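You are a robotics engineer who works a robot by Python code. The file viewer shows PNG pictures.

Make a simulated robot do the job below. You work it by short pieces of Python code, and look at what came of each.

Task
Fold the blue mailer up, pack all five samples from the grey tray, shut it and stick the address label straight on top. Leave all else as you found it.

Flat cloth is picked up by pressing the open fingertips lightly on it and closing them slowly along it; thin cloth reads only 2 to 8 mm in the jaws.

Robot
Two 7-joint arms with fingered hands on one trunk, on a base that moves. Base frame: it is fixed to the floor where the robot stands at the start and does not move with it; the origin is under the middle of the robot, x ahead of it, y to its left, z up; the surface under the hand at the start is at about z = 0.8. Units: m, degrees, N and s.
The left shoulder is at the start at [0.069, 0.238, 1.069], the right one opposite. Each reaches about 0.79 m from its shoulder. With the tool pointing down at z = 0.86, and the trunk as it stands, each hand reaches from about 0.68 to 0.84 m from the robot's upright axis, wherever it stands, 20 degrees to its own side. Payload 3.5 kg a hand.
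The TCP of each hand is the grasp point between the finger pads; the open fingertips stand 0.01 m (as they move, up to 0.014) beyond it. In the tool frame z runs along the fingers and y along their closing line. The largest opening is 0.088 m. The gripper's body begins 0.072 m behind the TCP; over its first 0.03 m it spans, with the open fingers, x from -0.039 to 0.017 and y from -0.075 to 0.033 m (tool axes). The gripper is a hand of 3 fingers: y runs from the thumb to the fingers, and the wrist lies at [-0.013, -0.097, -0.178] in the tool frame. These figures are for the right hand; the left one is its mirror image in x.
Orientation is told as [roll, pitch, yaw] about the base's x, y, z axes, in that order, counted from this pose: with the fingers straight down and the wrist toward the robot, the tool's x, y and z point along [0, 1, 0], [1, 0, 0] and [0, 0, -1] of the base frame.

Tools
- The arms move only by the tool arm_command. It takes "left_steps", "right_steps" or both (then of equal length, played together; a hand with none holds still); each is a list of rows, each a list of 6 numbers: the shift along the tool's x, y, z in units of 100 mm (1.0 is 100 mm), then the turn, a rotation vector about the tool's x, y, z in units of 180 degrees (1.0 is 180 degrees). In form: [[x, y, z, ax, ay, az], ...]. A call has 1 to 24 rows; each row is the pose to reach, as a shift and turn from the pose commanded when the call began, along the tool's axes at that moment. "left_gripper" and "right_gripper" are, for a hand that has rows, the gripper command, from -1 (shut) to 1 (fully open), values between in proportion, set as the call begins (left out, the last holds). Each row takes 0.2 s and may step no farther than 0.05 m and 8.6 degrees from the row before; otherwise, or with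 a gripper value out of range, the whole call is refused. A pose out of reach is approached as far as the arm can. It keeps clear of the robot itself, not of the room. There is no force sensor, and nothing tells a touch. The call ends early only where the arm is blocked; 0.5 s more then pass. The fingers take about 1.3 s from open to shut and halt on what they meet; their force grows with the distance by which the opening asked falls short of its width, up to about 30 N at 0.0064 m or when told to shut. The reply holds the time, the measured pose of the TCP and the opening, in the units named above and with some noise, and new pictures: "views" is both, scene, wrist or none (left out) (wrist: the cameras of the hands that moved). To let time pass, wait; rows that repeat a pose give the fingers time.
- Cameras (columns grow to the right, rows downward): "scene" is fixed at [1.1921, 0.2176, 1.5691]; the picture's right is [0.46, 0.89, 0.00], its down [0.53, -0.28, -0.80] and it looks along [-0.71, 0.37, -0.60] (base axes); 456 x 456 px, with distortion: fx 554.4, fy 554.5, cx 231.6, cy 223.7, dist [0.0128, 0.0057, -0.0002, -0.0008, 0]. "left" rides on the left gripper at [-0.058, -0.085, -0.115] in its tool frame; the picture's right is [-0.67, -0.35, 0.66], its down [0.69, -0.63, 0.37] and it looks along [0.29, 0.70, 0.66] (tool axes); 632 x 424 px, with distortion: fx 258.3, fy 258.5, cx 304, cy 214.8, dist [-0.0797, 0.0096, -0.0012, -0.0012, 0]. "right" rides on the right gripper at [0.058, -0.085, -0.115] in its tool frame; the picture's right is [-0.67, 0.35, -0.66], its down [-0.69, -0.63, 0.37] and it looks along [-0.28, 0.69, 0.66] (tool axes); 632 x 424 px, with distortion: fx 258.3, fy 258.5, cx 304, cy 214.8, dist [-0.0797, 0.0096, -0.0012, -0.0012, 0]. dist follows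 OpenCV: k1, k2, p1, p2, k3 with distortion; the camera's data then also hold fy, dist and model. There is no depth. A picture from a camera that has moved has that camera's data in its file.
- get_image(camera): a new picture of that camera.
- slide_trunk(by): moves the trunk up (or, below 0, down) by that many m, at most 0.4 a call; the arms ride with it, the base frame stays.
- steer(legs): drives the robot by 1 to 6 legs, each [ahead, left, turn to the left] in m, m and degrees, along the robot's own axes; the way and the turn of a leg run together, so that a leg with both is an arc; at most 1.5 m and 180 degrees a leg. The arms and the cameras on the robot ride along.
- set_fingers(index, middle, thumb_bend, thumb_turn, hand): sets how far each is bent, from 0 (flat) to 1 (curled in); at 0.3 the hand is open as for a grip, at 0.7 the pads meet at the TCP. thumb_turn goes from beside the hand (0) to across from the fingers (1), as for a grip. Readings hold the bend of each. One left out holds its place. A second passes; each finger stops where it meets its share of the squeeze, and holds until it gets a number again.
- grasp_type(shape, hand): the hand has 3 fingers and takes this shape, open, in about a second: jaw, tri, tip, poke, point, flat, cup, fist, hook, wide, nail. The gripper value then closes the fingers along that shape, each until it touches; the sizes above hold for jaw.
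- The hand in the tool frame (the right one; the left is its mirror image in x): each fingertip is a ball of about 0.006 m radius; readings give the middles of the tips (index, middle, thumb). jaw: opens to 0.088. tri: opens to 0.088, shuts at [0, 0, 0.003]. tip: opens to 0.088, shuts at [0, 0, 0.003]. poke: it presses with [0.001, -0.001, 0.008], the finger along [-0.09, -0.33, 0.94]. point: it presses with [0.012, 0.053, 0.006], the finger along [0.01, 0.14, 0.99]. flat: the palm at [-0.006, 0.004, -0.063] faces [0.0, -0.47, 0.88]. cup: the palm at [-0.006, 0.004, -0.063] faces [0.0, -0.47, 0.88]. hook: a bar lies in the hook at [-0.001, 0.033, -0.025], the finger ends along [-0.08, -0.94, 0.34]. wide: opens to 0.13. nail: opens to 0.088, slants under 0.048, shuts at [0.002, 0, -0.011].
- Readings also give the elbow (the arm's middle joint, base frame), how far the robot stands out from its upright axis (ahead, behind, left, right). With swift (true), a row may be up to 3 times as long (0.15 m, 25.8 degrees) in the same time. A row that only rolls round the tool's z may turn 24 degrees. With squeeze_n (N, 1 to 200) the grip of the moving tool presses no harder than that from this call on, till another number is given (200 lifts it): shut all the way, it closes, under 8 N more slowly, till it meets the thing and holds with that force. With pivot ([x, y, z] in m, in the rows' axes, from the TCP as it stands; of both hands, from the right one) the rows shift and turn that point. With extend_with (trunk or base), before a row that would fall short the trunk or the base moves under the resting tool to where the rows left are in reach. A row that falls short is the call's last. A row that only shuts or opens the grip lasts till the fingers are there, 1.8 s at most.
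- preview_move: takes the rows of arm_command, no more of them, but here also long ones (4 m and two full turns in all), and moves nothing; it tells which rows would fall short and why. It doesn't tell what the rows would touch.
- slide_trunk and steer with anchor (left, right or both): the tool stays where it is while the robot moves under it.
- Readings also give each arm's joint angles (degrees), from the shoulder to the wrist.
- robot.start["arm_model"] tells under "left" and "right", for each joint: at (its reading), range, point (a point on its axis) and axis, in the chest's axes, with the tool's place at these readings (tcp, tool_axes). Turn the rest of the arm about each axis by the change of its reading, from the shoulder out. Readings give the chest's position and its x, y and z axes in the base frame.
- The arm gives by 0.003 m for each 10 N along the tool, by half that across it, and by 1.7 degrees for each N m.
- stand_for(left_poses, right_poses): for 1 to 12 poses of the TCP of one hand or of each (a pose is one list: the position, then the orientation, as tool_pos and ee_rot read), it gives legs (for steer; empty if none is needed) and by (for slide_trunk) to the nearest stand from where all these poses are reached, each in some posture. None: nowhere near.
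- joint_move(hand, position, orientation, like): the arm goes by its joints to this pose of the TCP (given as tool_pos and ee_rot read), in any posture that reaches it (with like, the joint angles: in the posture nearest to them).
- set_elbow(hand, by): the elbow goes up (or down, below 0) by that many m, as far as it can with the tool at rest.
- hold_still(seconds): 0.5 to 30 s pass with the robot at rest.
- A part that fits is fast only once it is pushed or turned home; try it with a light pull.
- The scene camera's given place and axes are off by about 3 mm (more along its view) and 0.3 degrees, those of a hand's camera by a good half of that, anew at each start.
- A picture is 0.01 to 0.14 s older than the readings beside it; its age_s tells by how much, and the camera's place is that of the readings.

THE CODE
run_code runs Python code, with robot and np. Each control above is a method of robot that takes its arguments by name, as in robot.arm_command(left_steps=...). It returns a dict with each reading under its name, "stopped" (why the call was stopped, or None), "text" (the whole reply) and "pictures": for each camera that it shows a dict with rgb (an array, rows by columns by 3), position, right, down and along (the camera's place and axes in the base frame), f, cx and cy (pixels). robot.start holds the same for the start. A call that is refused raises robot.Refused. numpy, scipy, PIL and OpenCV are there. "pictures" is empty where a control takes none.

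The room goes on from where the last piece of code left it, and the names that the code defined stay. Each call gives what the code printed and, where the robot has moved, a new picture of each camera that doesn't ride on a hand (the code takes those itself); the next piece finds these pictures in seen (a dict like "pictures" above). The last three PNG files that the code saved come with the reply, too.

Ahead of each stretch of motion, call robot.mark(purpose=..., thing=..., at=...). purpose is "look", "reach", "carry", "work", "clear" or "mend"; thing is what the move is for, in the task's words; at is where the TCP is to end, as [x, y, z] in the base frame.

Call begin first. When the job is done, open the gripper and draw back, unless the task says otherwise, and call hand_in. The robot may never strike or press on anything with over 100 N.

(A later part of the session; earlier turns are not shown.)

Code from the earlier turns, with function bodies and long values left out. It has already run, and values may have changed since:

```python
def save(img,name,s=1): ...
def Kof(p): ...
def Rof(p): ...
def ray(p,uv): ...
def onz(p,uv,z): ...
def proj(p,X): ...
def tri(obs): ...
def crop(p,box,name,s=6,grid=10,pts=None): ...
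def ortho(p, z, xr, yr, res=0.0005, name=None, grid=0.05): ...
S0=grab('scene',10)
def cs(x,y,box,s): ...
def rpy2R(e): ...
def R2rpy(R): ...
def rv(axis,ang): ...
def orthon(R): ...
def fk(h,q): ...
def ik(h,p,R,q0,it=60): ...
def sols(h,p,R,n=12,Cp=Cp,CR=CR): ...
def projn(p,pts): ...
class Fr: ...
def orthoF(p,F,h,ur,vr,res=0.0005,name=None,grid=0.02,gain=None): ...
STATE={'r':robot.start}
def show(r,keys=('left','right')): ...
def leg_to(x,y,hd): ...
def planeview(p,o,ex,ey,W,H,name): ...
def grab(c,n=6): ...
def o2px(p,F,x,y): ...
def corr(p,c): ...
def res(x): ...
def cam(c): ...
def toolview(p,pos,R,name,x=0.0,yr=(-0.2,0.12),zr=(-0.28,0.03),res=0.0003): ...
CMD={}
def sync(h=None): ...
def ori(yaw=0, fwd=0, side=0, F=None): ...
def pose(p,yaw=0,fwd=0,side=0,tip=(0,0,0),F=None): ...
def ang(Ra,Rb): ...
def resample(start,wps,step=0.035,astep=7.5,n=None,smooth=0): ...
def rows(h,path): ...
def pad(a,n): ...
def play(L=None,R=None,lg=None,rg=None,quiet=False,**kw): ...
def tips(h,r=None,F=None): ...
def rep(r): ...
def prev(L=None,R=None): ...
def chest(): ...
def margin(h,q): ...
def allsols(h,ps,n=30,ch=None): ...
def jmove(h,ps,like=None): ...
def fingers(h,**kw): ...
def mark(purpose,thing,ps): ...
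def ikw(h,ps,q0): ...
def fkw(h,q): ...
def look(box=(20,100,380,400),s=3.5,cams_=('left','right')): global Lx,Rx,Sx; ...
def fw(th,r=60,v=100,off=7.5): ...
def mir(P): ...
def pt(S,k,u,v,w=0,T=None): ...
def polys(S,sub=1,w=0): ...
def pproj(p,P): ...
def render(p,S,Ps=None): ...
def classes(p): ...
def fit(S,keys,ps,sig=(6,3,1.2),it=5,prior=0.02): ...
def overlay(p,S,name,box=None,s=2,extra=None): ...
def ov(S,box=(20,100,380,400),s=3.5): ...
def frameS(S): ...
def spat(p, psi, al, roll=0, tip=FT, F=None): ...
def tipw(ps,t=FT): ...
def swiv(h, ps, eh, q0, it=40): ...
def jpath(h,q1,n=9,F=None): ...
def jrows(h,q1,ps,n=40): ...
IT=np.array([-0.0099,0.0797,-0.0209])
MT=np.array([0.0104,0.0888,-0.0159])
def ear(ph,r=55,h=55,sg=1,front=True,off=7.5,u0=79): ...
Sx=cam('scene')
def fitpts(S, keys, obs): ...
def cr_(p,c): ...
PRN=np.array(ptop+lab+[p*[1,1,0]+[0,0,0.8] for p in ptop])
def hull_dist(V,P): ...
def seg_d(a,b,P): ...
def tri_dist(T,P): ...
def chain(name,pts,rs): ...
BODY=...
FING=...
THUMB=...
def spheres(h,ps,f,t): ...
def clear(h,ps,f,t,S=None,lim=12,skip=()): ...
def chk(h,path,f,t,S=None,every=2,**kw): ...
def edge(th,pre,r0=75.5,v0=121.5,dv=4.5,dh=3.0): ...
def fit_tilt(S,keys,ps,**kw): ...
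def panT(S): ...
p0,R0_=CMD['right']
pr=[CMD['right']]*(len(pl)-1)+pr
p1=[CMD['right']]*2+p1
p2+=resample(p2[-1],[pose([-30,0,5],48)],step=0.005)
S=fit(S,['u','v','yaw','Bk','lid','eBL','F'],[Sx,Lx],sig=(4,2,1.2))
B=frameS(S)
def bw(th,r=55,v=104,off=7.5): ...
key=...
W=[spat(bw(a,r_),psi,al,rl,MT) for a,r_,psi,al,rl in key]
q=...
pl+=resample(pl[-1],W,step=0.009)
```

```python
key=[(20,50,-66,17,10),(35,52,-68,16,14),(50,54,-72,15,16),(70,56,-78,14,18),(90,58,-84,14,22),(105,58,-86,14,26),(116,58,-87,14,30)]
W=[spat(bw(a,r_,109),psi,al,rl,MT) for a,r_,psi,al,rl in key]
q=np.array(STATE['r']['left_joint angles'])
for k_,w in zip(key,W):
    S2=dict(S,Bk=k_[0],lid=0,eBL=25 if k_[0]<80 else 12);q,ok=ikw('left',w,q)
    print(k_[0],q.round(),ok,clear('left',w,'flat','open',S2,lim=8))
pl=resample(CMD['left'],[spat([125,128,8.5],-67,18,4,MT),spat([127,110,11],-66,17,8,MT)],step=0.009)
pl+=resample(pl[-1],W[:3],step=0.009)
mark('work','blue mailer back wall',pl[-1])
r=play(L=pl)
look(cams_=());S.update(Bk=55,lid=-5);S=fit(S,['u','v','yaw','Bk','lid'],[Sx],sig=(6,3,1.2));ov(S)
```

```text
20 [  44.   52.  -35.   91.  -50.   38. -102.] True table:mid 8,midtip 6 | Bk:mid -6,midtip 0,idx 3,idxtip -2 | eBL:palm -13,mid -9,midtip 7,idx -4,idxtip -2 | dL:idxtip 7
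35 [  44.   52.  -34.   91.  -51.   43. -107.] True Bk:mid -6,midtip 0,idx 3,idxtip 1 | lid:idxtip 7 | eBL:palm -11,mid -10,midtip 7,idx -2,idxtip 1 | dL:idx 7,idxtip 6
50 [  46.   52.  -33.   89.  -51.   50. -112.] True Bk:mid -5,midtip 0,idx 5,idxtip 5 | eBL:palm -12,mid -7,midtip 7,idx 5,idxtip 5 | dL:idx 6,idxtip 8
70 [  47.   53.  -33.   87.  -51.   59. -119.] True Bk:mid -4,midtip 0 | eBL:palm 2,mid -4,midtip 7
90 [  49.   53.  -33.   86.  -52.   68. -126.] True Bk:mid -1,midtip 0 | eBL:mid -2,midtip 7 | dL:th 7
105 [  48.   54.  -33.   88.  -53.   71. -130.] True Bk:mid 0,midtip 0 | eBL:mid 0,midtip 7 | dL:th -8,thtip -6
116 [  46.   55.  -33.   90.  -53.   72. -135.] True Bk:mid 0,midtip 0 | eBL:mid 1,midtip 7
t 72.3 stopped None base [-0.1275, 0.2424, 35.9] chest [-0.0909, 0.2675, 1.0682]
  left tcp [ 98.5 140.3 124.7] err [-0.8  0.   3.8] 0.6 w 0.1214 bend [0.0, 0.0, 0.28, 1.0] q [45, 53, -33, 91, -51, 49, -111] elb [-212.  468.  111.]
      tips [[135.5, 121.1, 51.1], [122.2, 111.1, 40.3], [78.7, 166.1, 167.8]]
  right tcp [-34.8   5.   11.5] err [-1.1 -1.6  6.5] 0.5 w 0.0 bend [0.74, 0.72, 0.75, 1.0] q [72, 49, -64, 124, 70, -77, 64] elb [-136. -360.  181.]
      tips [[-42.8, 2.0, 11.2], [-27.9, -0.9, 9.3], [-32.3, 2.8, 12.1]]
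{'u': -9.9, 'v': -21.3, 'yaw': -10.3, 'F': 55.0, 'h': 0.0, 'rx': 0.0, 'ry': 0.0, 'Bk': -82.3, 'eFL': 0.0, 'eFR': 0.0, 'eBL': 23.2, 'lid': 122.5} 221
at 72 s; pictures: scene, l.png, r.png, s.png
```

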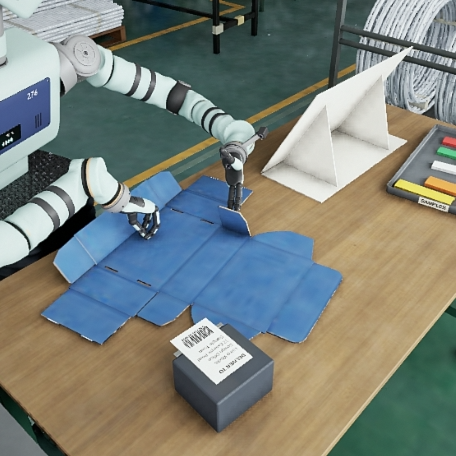

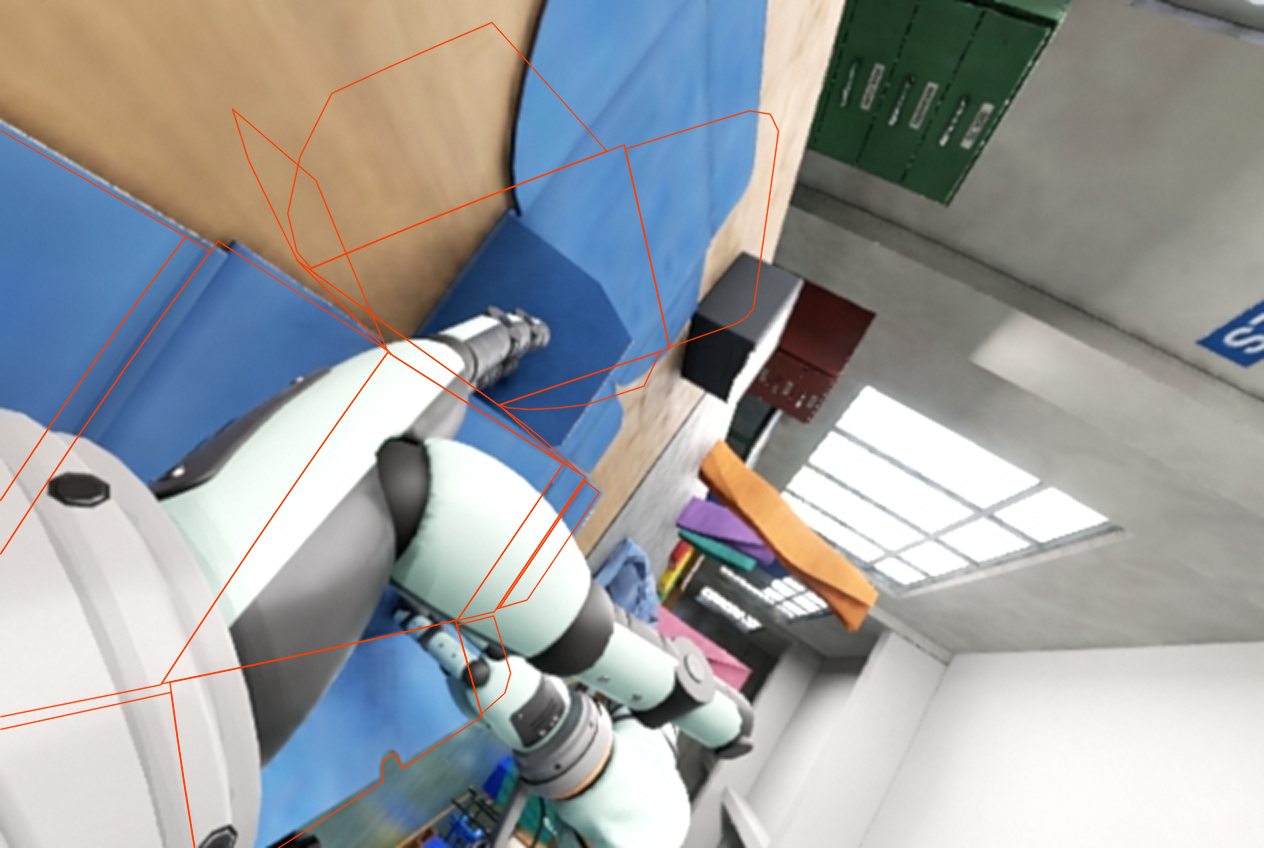

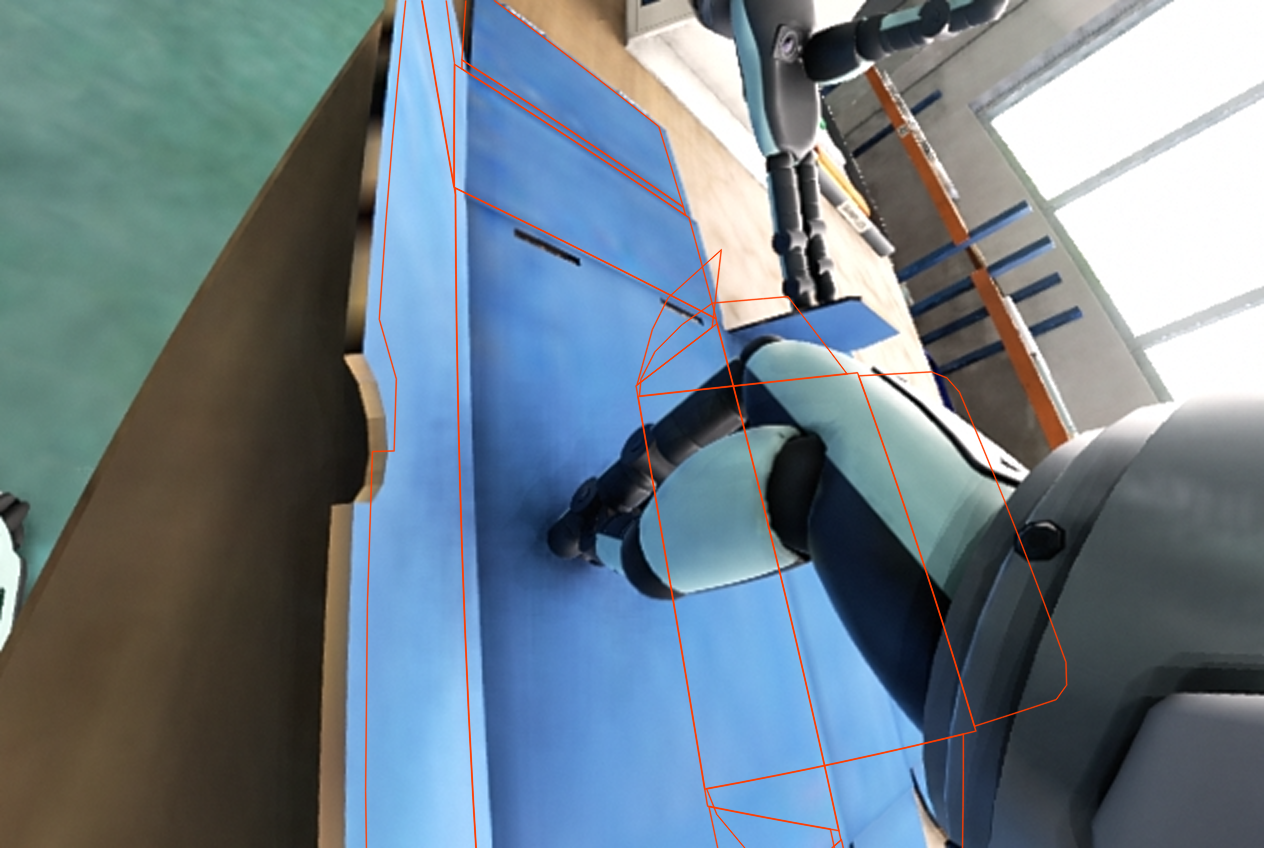

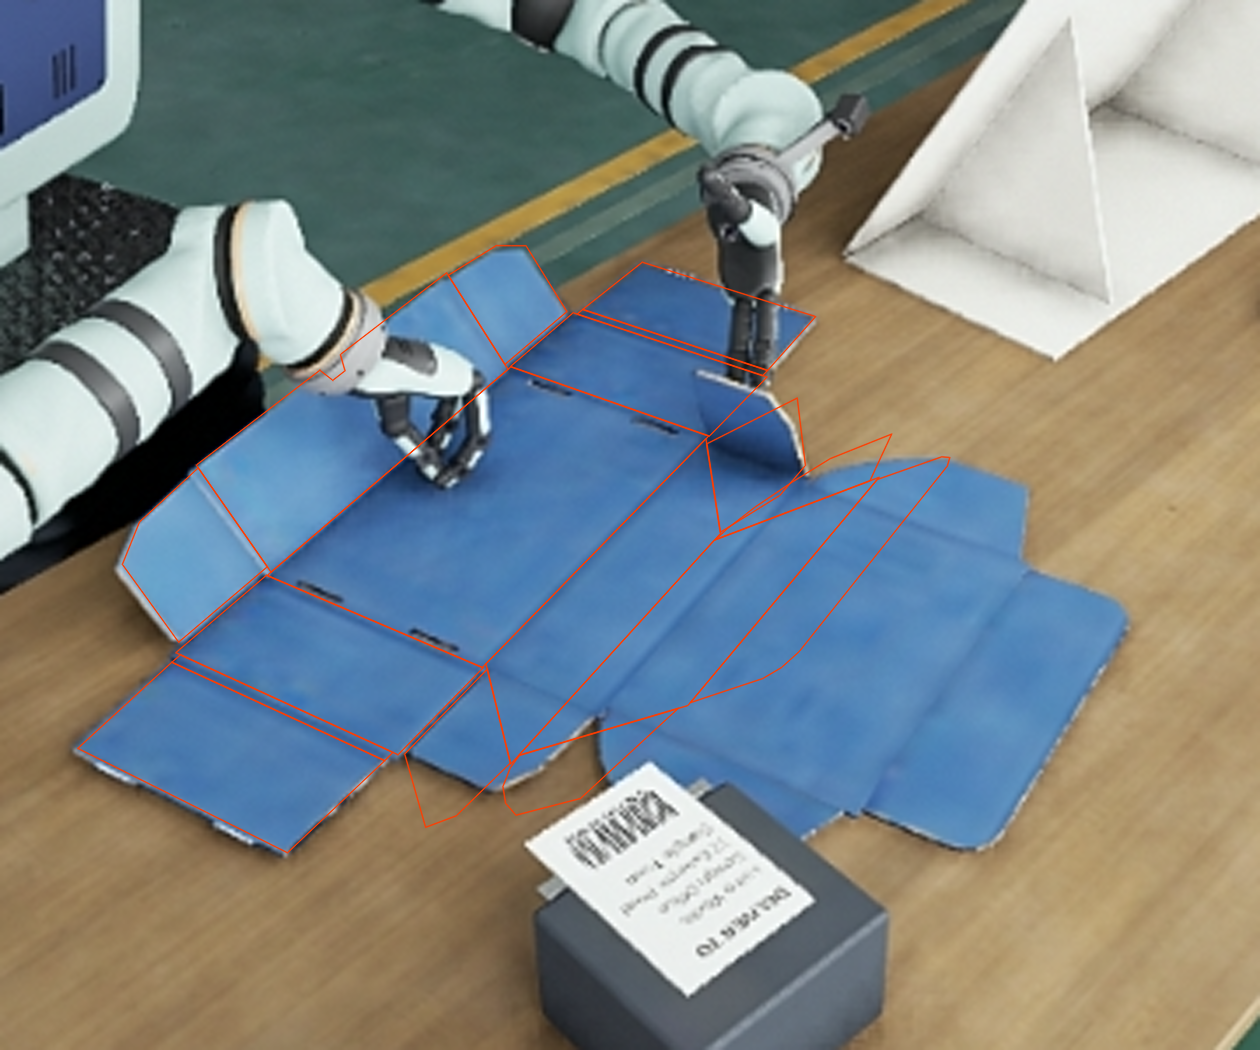

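```python
S.update(u=-10,v=-21,yaw=-10.3,Bk=0,lid=0,eBL=90,F=55)
S=fit(S,['u','v','yaw','eBL'],[Sx],sig=(3,1.2));B=frameS(S)
print('printer gap',min(hull_dist(PRN,polys(S,2)[n]).min() for n in('dR','eBR'))*1000, tips('left').round(1),tips('right').round(1))
a=S0['rgb'][300:440,160:290].astype(float);b=Sx['rgb'][300:440,160:290].astype(float)
save(np.hstack([a,b,np.clip(np.abs(a-b)*4,0,255)]),'a.png',3.4)
overlay(Sx,S,'s.png',(20,100,380,400),3.5);overlay(Lx,S,'l.png')
```

```text
{'u': -10.6, 'v': -22.4, 'yaw': -10.5, 'F': 55.0, 'h': 0.0, 'rx': 0.0, 'ry': 0.0, 'Bk': 0.0, 'eFL': 0.0, 'eFR': 0.0, 'eBL': 110.9, 'lid': 0.0} 29
printer gap 4.342521754896011 [[115.1 129.3  51.1]
 [102.6 118.3  40.3]
 [ 54.8 169.5 167.8]] [[-52.8  -4.   11.2]
 [-37.7  -5.7   9.3]
 [-42.3  -2.4  12.1]]
at 72 s; pictures: a.png, s.png, l.png
```

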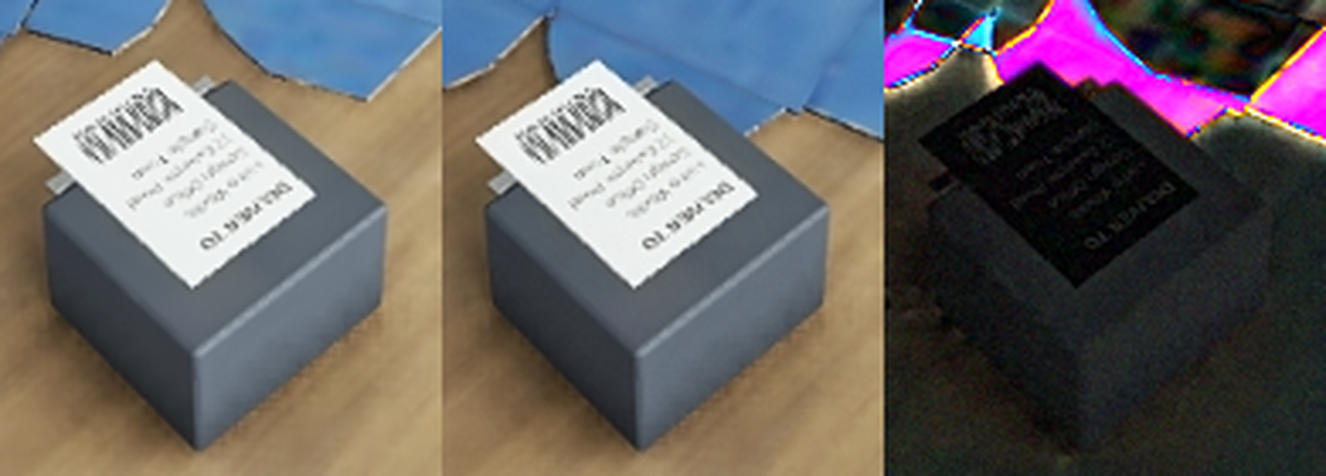

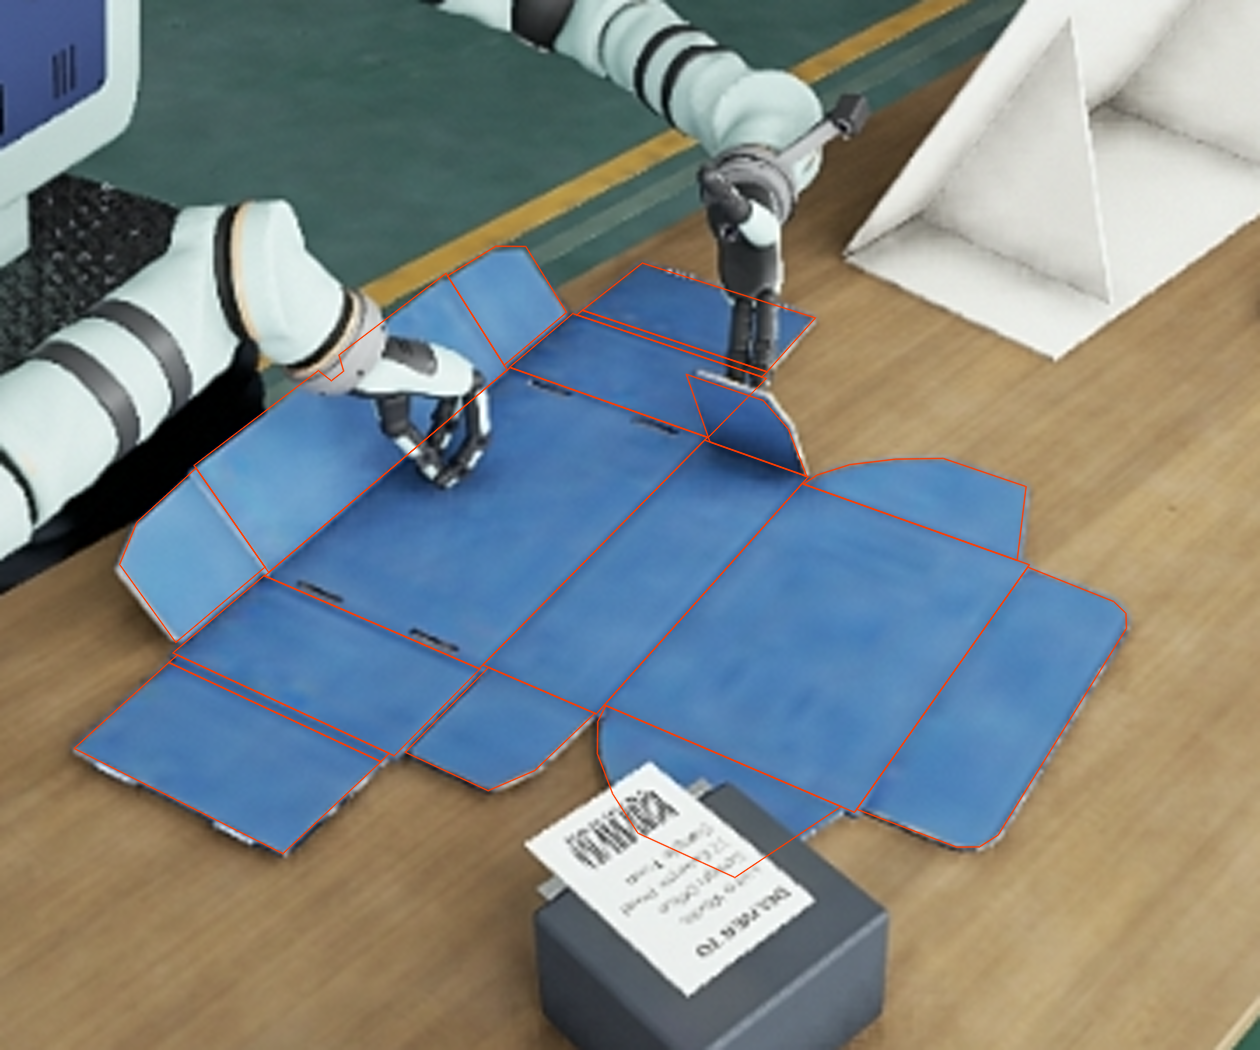

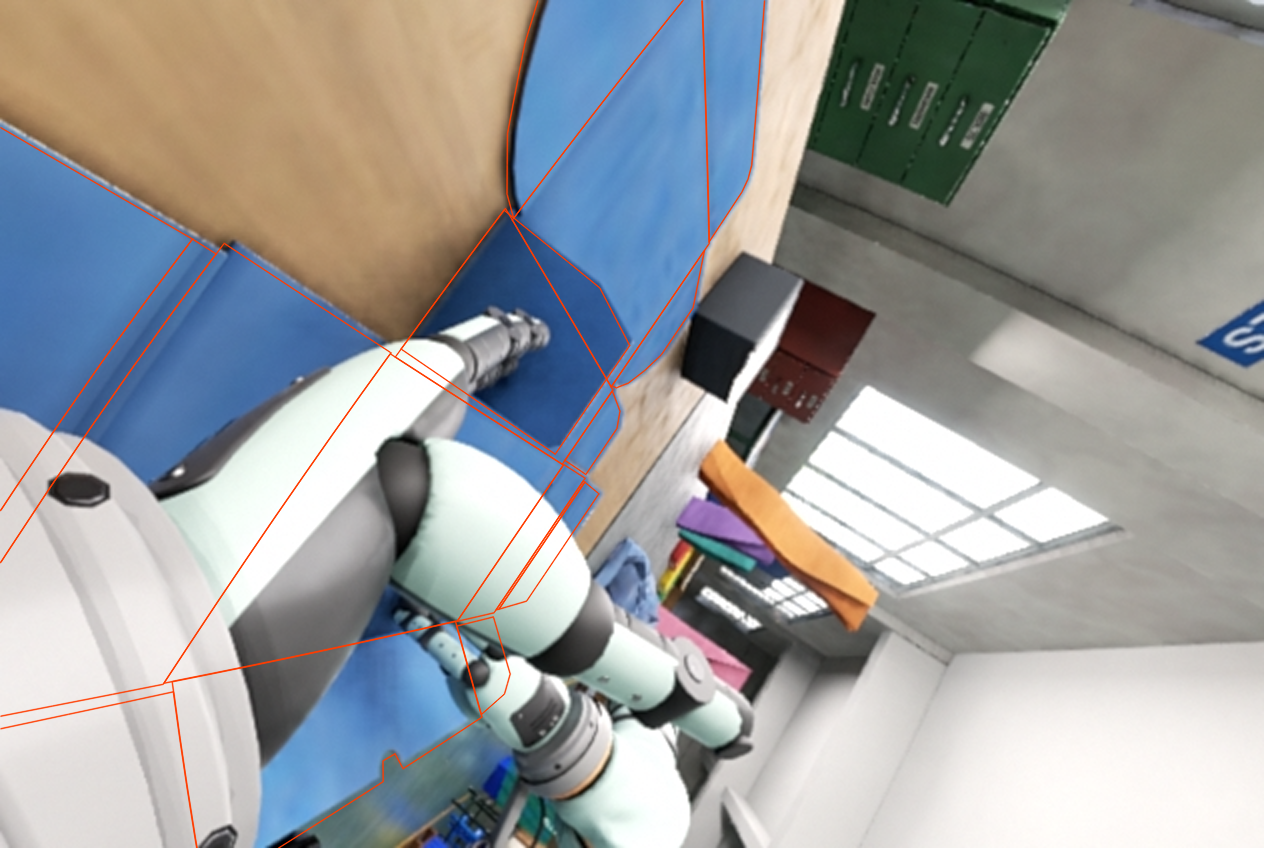

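```python
import inspect
print(S)
look()
ov(S)
```

```text
{'u': np.float64(-10.629610412640382), 'v': np.float64(-22.44788063906213), 'yaw': np.float64(-10.49109071197625), 'F': 55, 'h': 0, 'rx': 0, 'ry': 0, 'Bk': 0, 'eFL': 0, 'eFR': 0, 'eBL': np.float64(110.89267640939329), 'lid': 0}
at 72 s; pictures: l.png, r.png, s.png
```

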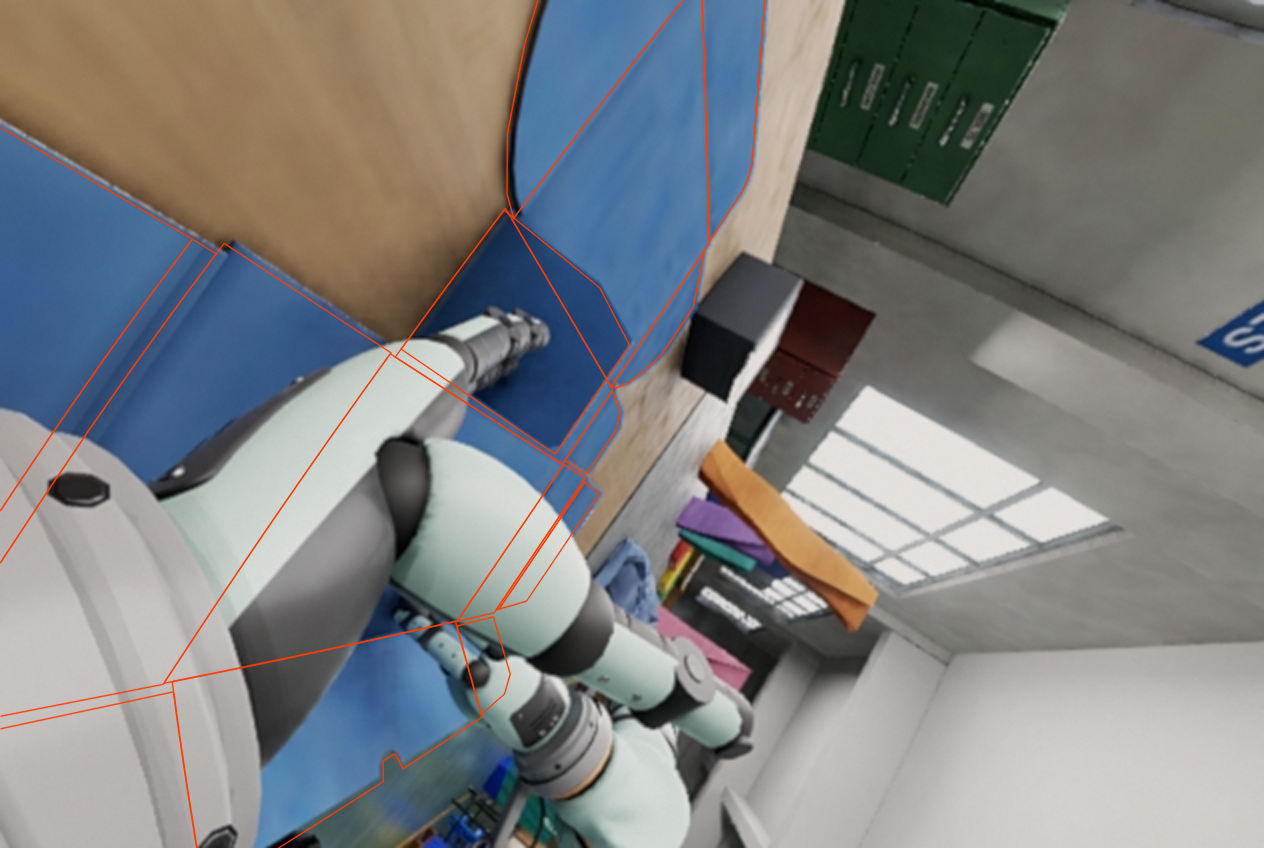

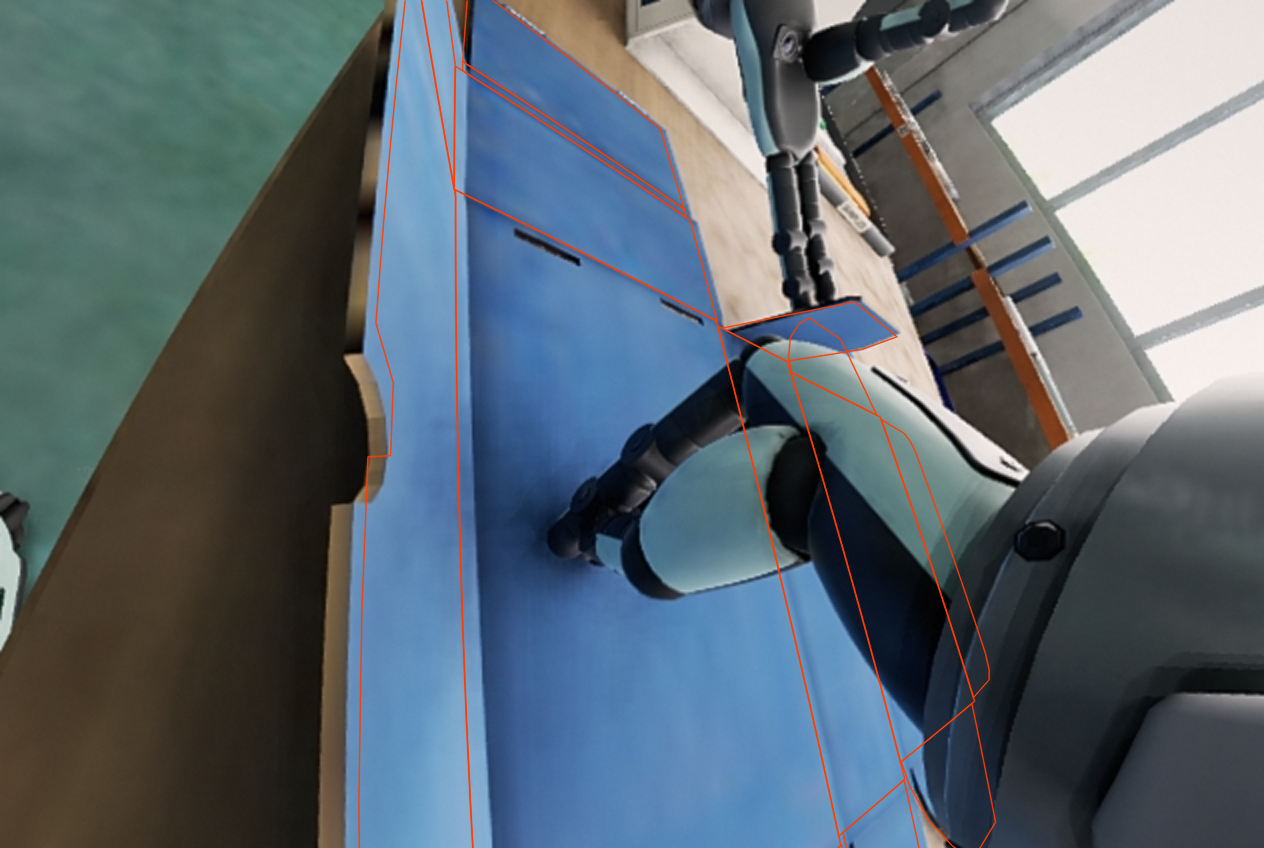

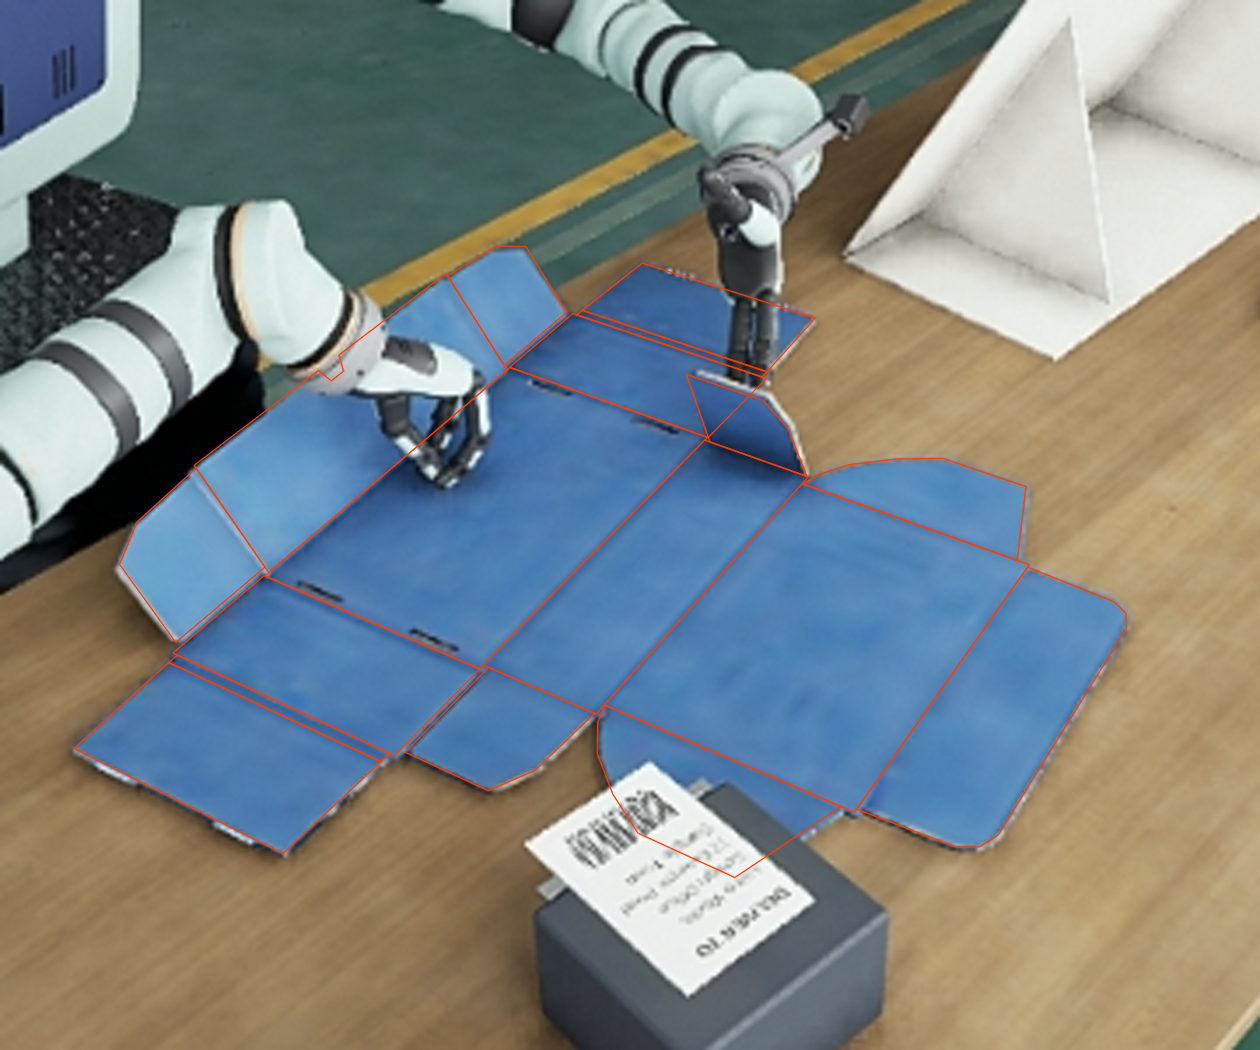

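```python
B=frameS(S)
print(B.__dict__)
def desc(ps,F=None):
    F=F or B
    return np.round(F.l(ps[0])*1000).tolist(), np.round(F.R.T@ps[1],2).T.tolist()
for a in [(-90,0,0),(-90,20,0),(-90,0,20),(90,0,20),(90,20,20)]:
    print(a,desc(pose((0,0,0),*a)))
print('cur',desc(CMD['left']))
for psi in (-72,-67,-62):
    for rl in (10,16,22):
        ps=spat((0,0,0),psi,15,rl); print(psi,rl,round(ang(ps[1],CMD['left'][1]),1) if True else 0)
print('MT cmd',B.l(tipw(CMD['left'],MT))*1000,'IT',B.l(tipw(CMD['left'],IT))*1000)
print(tips('left'))
print(BODY,FING,THUMB)
```

```text
{'o': array([0.28250579, 0.51210526, 0.8       ]), 'yaw': np.float64(32.50890928802375), 'R': array([[ 0.84330789, -0.53743075,  0.        ],
       [ 0.53743075,  0.84330789,  0.        ],
       [ 0.        ,  0.        ,  1.        ]])}
(-90, 0, 0) ([0.0, 0.0, 0.0], [[1.0, 0.0, 0.0], [0.0, -1.0, 0.0], [0.0, 0.0, -1.0]])
(-90, 20, 0) ([0.0, 0.0, 0.0], [[1.0, 0.0, 0.0], [0.0, -0.94, 0.34], [0.0, -0.34, -0.94]])
(-90, 0, 20) ([0.0, 0.0, 0.0], [[0.94, 0.0, 0.34], [0.0, -1.0, 0.0], [0.34, 0.0, -0.94]])
(90, 0, 20) ([0.0, 0.0, 0.0], [[-0.94, 0.0, 0.34], [0.0, 1.0, 0.0], [-0.34, 0.0, -0.94]])
(90, 20, 20) ([0.0, 0.0, 0.0], [[-0.94, -0.12, 0.32], [0.0, 0.94, 0.34], [-0.34, 0.32, -0.88]])
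cur ([78.0, 146.0, 121.0], [[-0.91, -0.31, -0.27], [0.38, -0.45, -0.81], [0.13, -0.84, 0.53]])
-72 10 6.6
-72 16 4.7
-72 22 8.5
-67 10 6.1
-67 16 0.3
-67 22 5.9
-62 10 9.0
-62 16 5.3
-62 22 6.9
MT cmd [146242.46883158  43703.28789042  37245.49285578] IT [166183.77099173  48159.36622492  47364.18022293]
[[115.10794139 129.34318873  51.14428534]
 [102.64268484 118.32545846  40.34535027]
 [ 54.82583191 169.54264795 167.81737888]]
[('palm', array([-0.012,  0.015, -0.075]), 0.015), ('palm', array([ 0.004,  0.015, -0.075]), 0.015), ('palm', array([-0.018, -0.01 , -0.088]), 0.016), ('palm', array([ 0.   , -0.01 , -0.088]), 0.016), ('palm', array([-0.022, -0.04 , -0.103]), 0.016), ('palm', array([-0.002, -0.04 , -0.103]), 0.016), ('flange', array([ 0.015, -0.064, -0.128]), 0.014), ('flange', array([ 0.015, -0.058, -0.12 ]), 0.014), ('flange', array([ 0.00679899, -0.04816081, -0.13987939]), 0.014), ('flange', array([ 0.00679899, -0.04216081, -0.13187939]), 0.014), ('flange', array([-0.013 , -0.0416, -0.1448]), 0.014), ('flange', array([-0.013 , -0.0356, -0.1368]), 0.014), ('flange', array([-0.03279899, -0.04816081, -0.13987939]), 0.014), ('flange', array([-0.03279899, -0.04216081, -0.13187939]), 0.014), ('flange', array([-0.041, -0.064, -0.128]), 0.014), ('flange', array([-0.041, -0.058, -0.12 ]), 0.014), ('flange', array([-0.03279899, -0.07983919, -0.11612061]), 0.014), ('flange', array([-0.03279899, -0.07383919, -0.10812061]), 0.014), ('flange', array([-0.013 , -0.0864, -0.1112]), 0.014), ('flange', array([-0.013 , -0.0804, -0.1032]), 0.014), ('flange', array([ 0.00679899, -0.07983919, -0.11612061]), 0.014), ('flange', array([ 0.00679899, -0.07383919, -0.10812061]), 0.014), ('wrist', array([-0.013, -0.097, -0.178]), 0.05), ('cam', array([ 0.06 , -0.089, -0.119]), 0.013), ('cam',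 array([ 0.066, -0.104, -0.133]), 0.018), ('cam', array([ 0.04 , -0.08 , -0.128]), 0.01)] {'flat': [('mid', array([-0.012,  0.026, -0.072]), 0.009), ('mid', array([-0.01184,  0.03228, -0.0664 ]), 0.0087), ('mid', array([-0.01168,  0.03856, -0.0608 ]), 0.0084), ('mid', array([-0.01152,  0.04484, -0.0552 ]), 0.0081), ('mid', array([-0.01136,  0.05112, -0.0496 ]), 0.0078), ('mid', array([-0.0112,  0.0574, -0.044 ]), 0.0075), ('mid', array([-0.01104,  0.06368, -0.0384 ]), 0.0072), ('mid', array([-0.01088,  0.06996, -0.0328 ]), 0.0069), ('mid', array([-0.01072,  0.07624, -0.0272 ]), 0.0066), ('mid', array([-0.01056,  0.08252, -0.0216 ]), 0.0063), ('midtip', array([-0.0104,  0.0888, -0.016 ]), 0.006), ('idx', array([ 0.01 ,  0.024, -0.072]), 0.009), ('idx', array([ 0.00998889,  0.03018889, -0.06633333]), 0.008666666666666666), ('idx', array([ 0.00997778,  0.03637778, -0.06066667]), 0.008333333333333333), ('idx', array([ 0.00996667,  0.04256667, -0.055     ]), 0.008), ('idx', array([ 0.00995556,  0.04875556, -0.04933333]), 0.007666666666666666), ('idx', array([ 0.00994444,  0.05494444, -0.04366667]), 0.007333333333333333), ('idx', array([ 0.00993333,  0.06113333, -0.038     ]), 0.006999999999999999), ('idx', array([ 0.00992222,  0.06732222, -0.03233333]), 0.006666666666666666), ('idx', array([ 0.00991111,  0.07351111, -0.02666667]), 0.006333333333333333), ('idxtip', array([ 0.0099,  0.0797, -0.021 ]), 0.006)], 'open': [('mid', array([-0.012,  0.026, -0.072]), 0.009), ('mid', array([-0.0118,  0.031 , -0.0648]), 0.008799999999999999), ('mid', array([-0.0116,  0.036 , -0.0576]), 0.0086), ('mid', array([-0.0114,  0.041 , -0.0504]), 0.0084), ('mid', array([-0.0112,  0.046 , -0.0432]), 0.0082), ('mid', array([-0.011,  0.051, -0.036]), 0.008), ('mid', array([-0.01066667,  0.05233333,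 -0.028     ]), 0.007666666666666667), ('mid', array([-0.01033333,  0.05366667, -0.02      ]), 0.007333333333333333), ('mid', array([-0.01 ,  0.055, -0.012]), 0.007), ('midtip', array([-0.009,  0.05 ,  0.003]), 0.006), ('idx', array([ 0.01 ,  0.024, -0.072]), 0.009), ('idx', array([ 0.0096,  0.0286, -0.0648]), 0.008799999999999999), ('idx', array([ 0.0092,  0.0332, -0.0576]), 0.0086), ('idx', array([ 0.0088,  0.0378, -0.0504]), 0.0084), ('idx', array([ 0.0084,  0.0424, -0.0432]), 0.0082), ('idx', array([ 0.008,  0.047, -0.036]), 0.008), ('idx', array([ 0.00733333,  0.04866667, -0.028     ]), 0.007666666666666667), ('idx', array([ 0.00666667,  0.05033333, -0.02      ]), 0.007333333333333333), ('idx', array([ 0.006,  0.052, -0.012]), 0.007), ('idxtip', array([0.005, 0.049, 0.002]), 0.006)], 'shut': [('mid', array([-0.012,  0.026, -0.072]), 0.009), ('mid', array([-0.0118,  0.027 , -0.0636]), 0.008799999999999999), ('mid', array([-0.0116,  0.028 , -0.0552]), 0.0086), ('mid', array([-0.0114,  0.029 , -0.0468]), 0.0084), ('mid', array([-0.0112,  0.03  , -0.0384]), 0.0082), ('mid', array([-0.011,  0.031, -0.03 ]), 0.008), ('mid', array([-0.01066667,  0.02633333, -0.023     ]), 0.007666666666666667), ('mid', array([-0.01033333,  0.02166667, -0.016     ]), 0.007333333333333333), ('mid', array([-0.01 ,  0.017, -0.009]), 0.007), ('mid', array([-0.0095,  0.0115, -0.003 ]), 0.006500000000000001), ('midtip', array([-0.009,  0.006,  0.003]), 0.006), ('idx', array([ 0.01 ,  0.024, -0.072]), 0.009), ('idx', array([ 0.0096,  0.0246, -0.0636]), 0.008799999999999999), ('idx', array([ 0.0092,  0.0252, -0.0552]), 0.0086), ('idx', array([ 0.0088,  0.0258, -0.0468]), 0.0084), ('idx', array([ 0.0084,  0.0264, -0.0384]), 0.0082), ('idx', array([ 0.008,  0.027, -0.03 ]), 0.008), ('idx', array([ 0.007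 ,  0.0215, -0.0195]), 0.0075), ('idx', array([ 0.006,  0.016, -0.009]), 0.007), ('idxtip', array([0.005, 0.006, 0.003]), 0.006)]} {'open': [('th', array([ 0.005, -0.02 , -0.075]), 0.016), ('th', array([ 0.0045 , -0.02375, -0.06625]), 0.015), ('th', array([ 0.004 , -0.0275, -0.0575]), 0.014), ('th', array([ 0.0035 , -0.03125, -0.04875]), 0.013000000000000001), ('th', array([ 0.003, -0.035, -0.04 ]), 0.012), ('th', array([ 0.0024, -0.0386, -0.032 ]), 0.0108), ('th', array([ 0.0018, -0.0422, -0.024 ]), 0.009600000000000001), ('th', array([ 0.0012, -0.0458, -0.016 ]), 0.0084), ('th', array([ 0.0006, -0.0494, -0.008 ]), 0.0072), ('thtip', array([ 0.   , -0.053,  0.   ]), 0.006)], 'shut': [('th', array([ 0.005, -0.02 , -0.075]), 0.016), ('th', array([ 0.0045 , -0.0215 , -0.06625]), 0.015), ('th', array([ 0.004 , -0.023 , -0.0575]), 0.014), ('th', array([ 0.0035 , -0.0245 , -0.04875]), 0.013000000000000001), ('th', array([ 0.003, -0.026, -0.04 ]), 0.012), ('th', array([ 0.0024, -0.0222, -0.0314]), 0.0108), ('th', array([ 0.0018, -0.0184, -0.0228]), 0.009600000000000001), ('th', array([ 0.0012, -0.0146, -0.0142]), 0.0084), ('th', array([ 0.0006, -0.0108, -0.0056]), 0.0072), ('thtip', array([ 0.   , -0.007,  0.003]), 0.006)]}
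at 72 s; pictures: none, as the robot has not moved
```

```python
print(tipw(CMD['left'],MT),tipw(CMD['left'],IT))
def arcL(a,r,u=106): 
    a=np.radians(a); return np.array([u,121.5+r*np.cos(a),1.5+r*np.sin(a)-3.5])
W=[spat(arcL(a,r),-67,al,16,tip=MT) for a,r,al in [(105,43,15),(118,47,16),(130,49,18),(142,50,20)]]
Wb=[spat(arcL(a,r),-67,al,16,tip=MT) for a,r,al in [(125,51,18),(105,54,17),(85,58,17),(65,68,18)]]
path=resample(CMD['left'],W,step=0.012)
St=dict(S); St['eBL']=150
chk('left',path,'flat','open',St,every=1)
chk('left',Wb,'flat','open',dict(S,eBL=90),every=1)
pg=pose((124,121.5,45),-90,0,12)
allsols('left',pg)
pa=pose((105,125,125),-90,0,12)
allsols('left',pa)
```

```text
[100.12244261 115.9626318   38.04549286] [114.5442665  130.43754671  48.16418022]
0 [47, 51, -34, 89, -52, 49, -111]  
1 [48, 51, -35, 90, -53, 47, -108]  
2 [50, 51, -38, 90, -54, 44, -105]  eBL:mid 11,midtip 6
3 [51, 51, -40, 91, -55, 43, -102]  eBL:mid 2,midtip -4
0 [50, 52, -37, 91, -54, 45, -105]  eBL:mid -8,idx -8,idxtip 8
1 [49, 53, -35, 91, -52, 47, -107]  eBL:mid -7,midtip 6,idx 0,idxtip -7
2 [48, 55, -33, 90, -51, 50, -108]  eBL:mid 5,midtip -2,idxtip 12
3 [48, 57, -32, 88, -51, 54, -110]
at 72 s; pictures: none, as the robot has not moved
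```

```python
for nm,ps in [('grip',pg),('above',pa),('end',pose((34,121.5,45),-90,0,30))]:
    print(nm)
    for s_ in allsols('left',ps,n=40): print('  ',s_ if not isinstance(s_,tuple) else [np.round(x).astype(int).tolist() if hasattr(x,'__len__') else round(x) for x in s_])
```

```text
grip
   [[65, 7, 9, 72, 88, -131, -28], [-158, 234, 95]]
   [[68, -1, 22, 72, 81, -140, -29], [-159, 195, 98]]
   [[84, 47, -63, 73, -92, 69, 99], [-141, 375, 229]]
   [[90, 49, -75, 73, -81, 62, 98], [-138, 376, 257]]
   [[124, -11, 139, 73, -38, -103, -105], [-138, 86, 316]]
   [[122, -13, 134, 73, -32, -107, -102], [-139, 81, 304]]
   [[104, 50, -100, 73, -53, 49, 91], [-132, 361, 313]]
   [[122, -13, 134, 73, -32, -107, -102], [-139, 81, 304]]
   [[66, 22, -12, 72, 100, -111, -29], [-154, 299, 114]]
   [[122, 41, -135, 73, -160, -43, -96], [-126, 304, 378]]
above
   [[111, 57, -97, 81, -58, 56, 97], [-152, 382, 355]]
   [[118, 55, -108, 81, -46, 51, 92], [-153, 370, 379]]
   [[109, 57, -93, 81, -62, 57, 99], [-152, 385, 347]]
   [[97, 56, -74, 81, 137, -67, -40], [-150, 394, 302]]
   [[71, 30, -16, 80, 112, -117, -16], [-142, 326, 153]]
   [[98, 56, -74, 81, -80, 67, 103], [-150, 394, 303]]
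   [[72, 32, -19, 80, 113, -113, -17], [-142, 335, 160]]
end
   [[60, 56, -44, 114, -126, 63, 121], [-217, 444, 163]]
   [[127, 57, -133, 114, 132, 4, -71], [-171, 375, 410]]
   [[122, 61, -127, 114, 41, -4, 22], [-174, 393, 393]]
   [[125, 59, -131, 114, -15, -3, 80], [-172, 382, 403]]
   [[48, -18, 23, 113, 81, -152, -33], [-252, 131, 27]]
   [[50, 44, -28, 113, -138, 81, 108], [-229, 410, 98]]
   [[132, 53, -141, 114, -69, -11, 142], [-167, 350, 429]]
   [[130, 55, -138, 114, 113, 8, -51], [-169, 363, 420]]
   [[120, 62, -124, 114, 58, -6, 5], [-175, 399, 386]]
   [[44, -10, 14, 113, 150, 144, 36], [-252, 174, 13]]
   [[43, -2, 8, 113, 85, -135, -29], [-252, 212, 7]]
   [[111, 66, -111, 114, -109, 15, 156], [-182, 423, 353]]
   [[61, 57, -45, 114, 88, -62, -24], [-216, 446, 168]]
   [[48, -19, 23, 113, 133, 152, 19], [-252, 128, 29]]
at 72 s; pictures: none, as the robot has not moved
```

```python
mark('work','back-left ear of the mailer',W[-1])
play(L=path)
Lp=cam('left'); Sp=cam('scene'); Rp=cam('right')
St=dict(S,eBL=150)
St=fit(St,['eBL'],[Sp,Lp])
print(St)
overlay(Lp,St,'l.png'); overlay(Sp,St,'s.png',(150,140,300,280),7); overlay(Rp,St,'r.png')
```

```text
t 74.2 stopped None base [-0.1275, 0.2424, 35.9] chest [-0.0908, 0.2674, 1.0683]
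  left tcp [ 84.7 103.  116.4] err [-1.4 -1.8  2. ] 0.2 w 0.1214 bend [0.0, 0.0, 0.28, 1.0] q [52, 52, -40, 92, -56, 42, -101] elb [-239.  441.  125.]
      tips [[120.3, 92.7, 40.4], [106.2, 80.1, 32.5], [64.5, 123.6, 162.0]]
  right tcp [-45.1  -0.3  11.5] err [-1.  -1.6  6.5] 0.5 w 0.0 bend [0.74, 0.72, 0.75, 1.0] q [72, 49, -64, 124, 70, -77, 65] elb [-116. -372.  181.]
      tips [[-52.9, -4.0, 11.1], [-37.7, -5.6, 9.3], [-42.4, -2.3, 12.1]]
{'u': -10.6, 'v': -22.4, 'yaw': -10.5, 'F': 55.0, 'h': 0.0, 'rx': 0.0, 'ry': 0.0, 'Bk': 0.0, 'eFL': 0.0, 'eFR': 0.0, 'eBL': 150.0, 'lid': 0.0} 189
{'u': np.float64(-10.629610412640382), 'v': np.float64(-22.44788063906213), 'yaw': np.float64(-10.49109071197625), 'F': 55, 'h': 0, 'rx': 0, 'ry': 0, 'Bk': 0, 'eFL': 0, 'eFR': 0, 'eBL': np.float64(150.0), 'lid': 0}
at 74 s; pictures: scene, l.png, s.png, r.png
```

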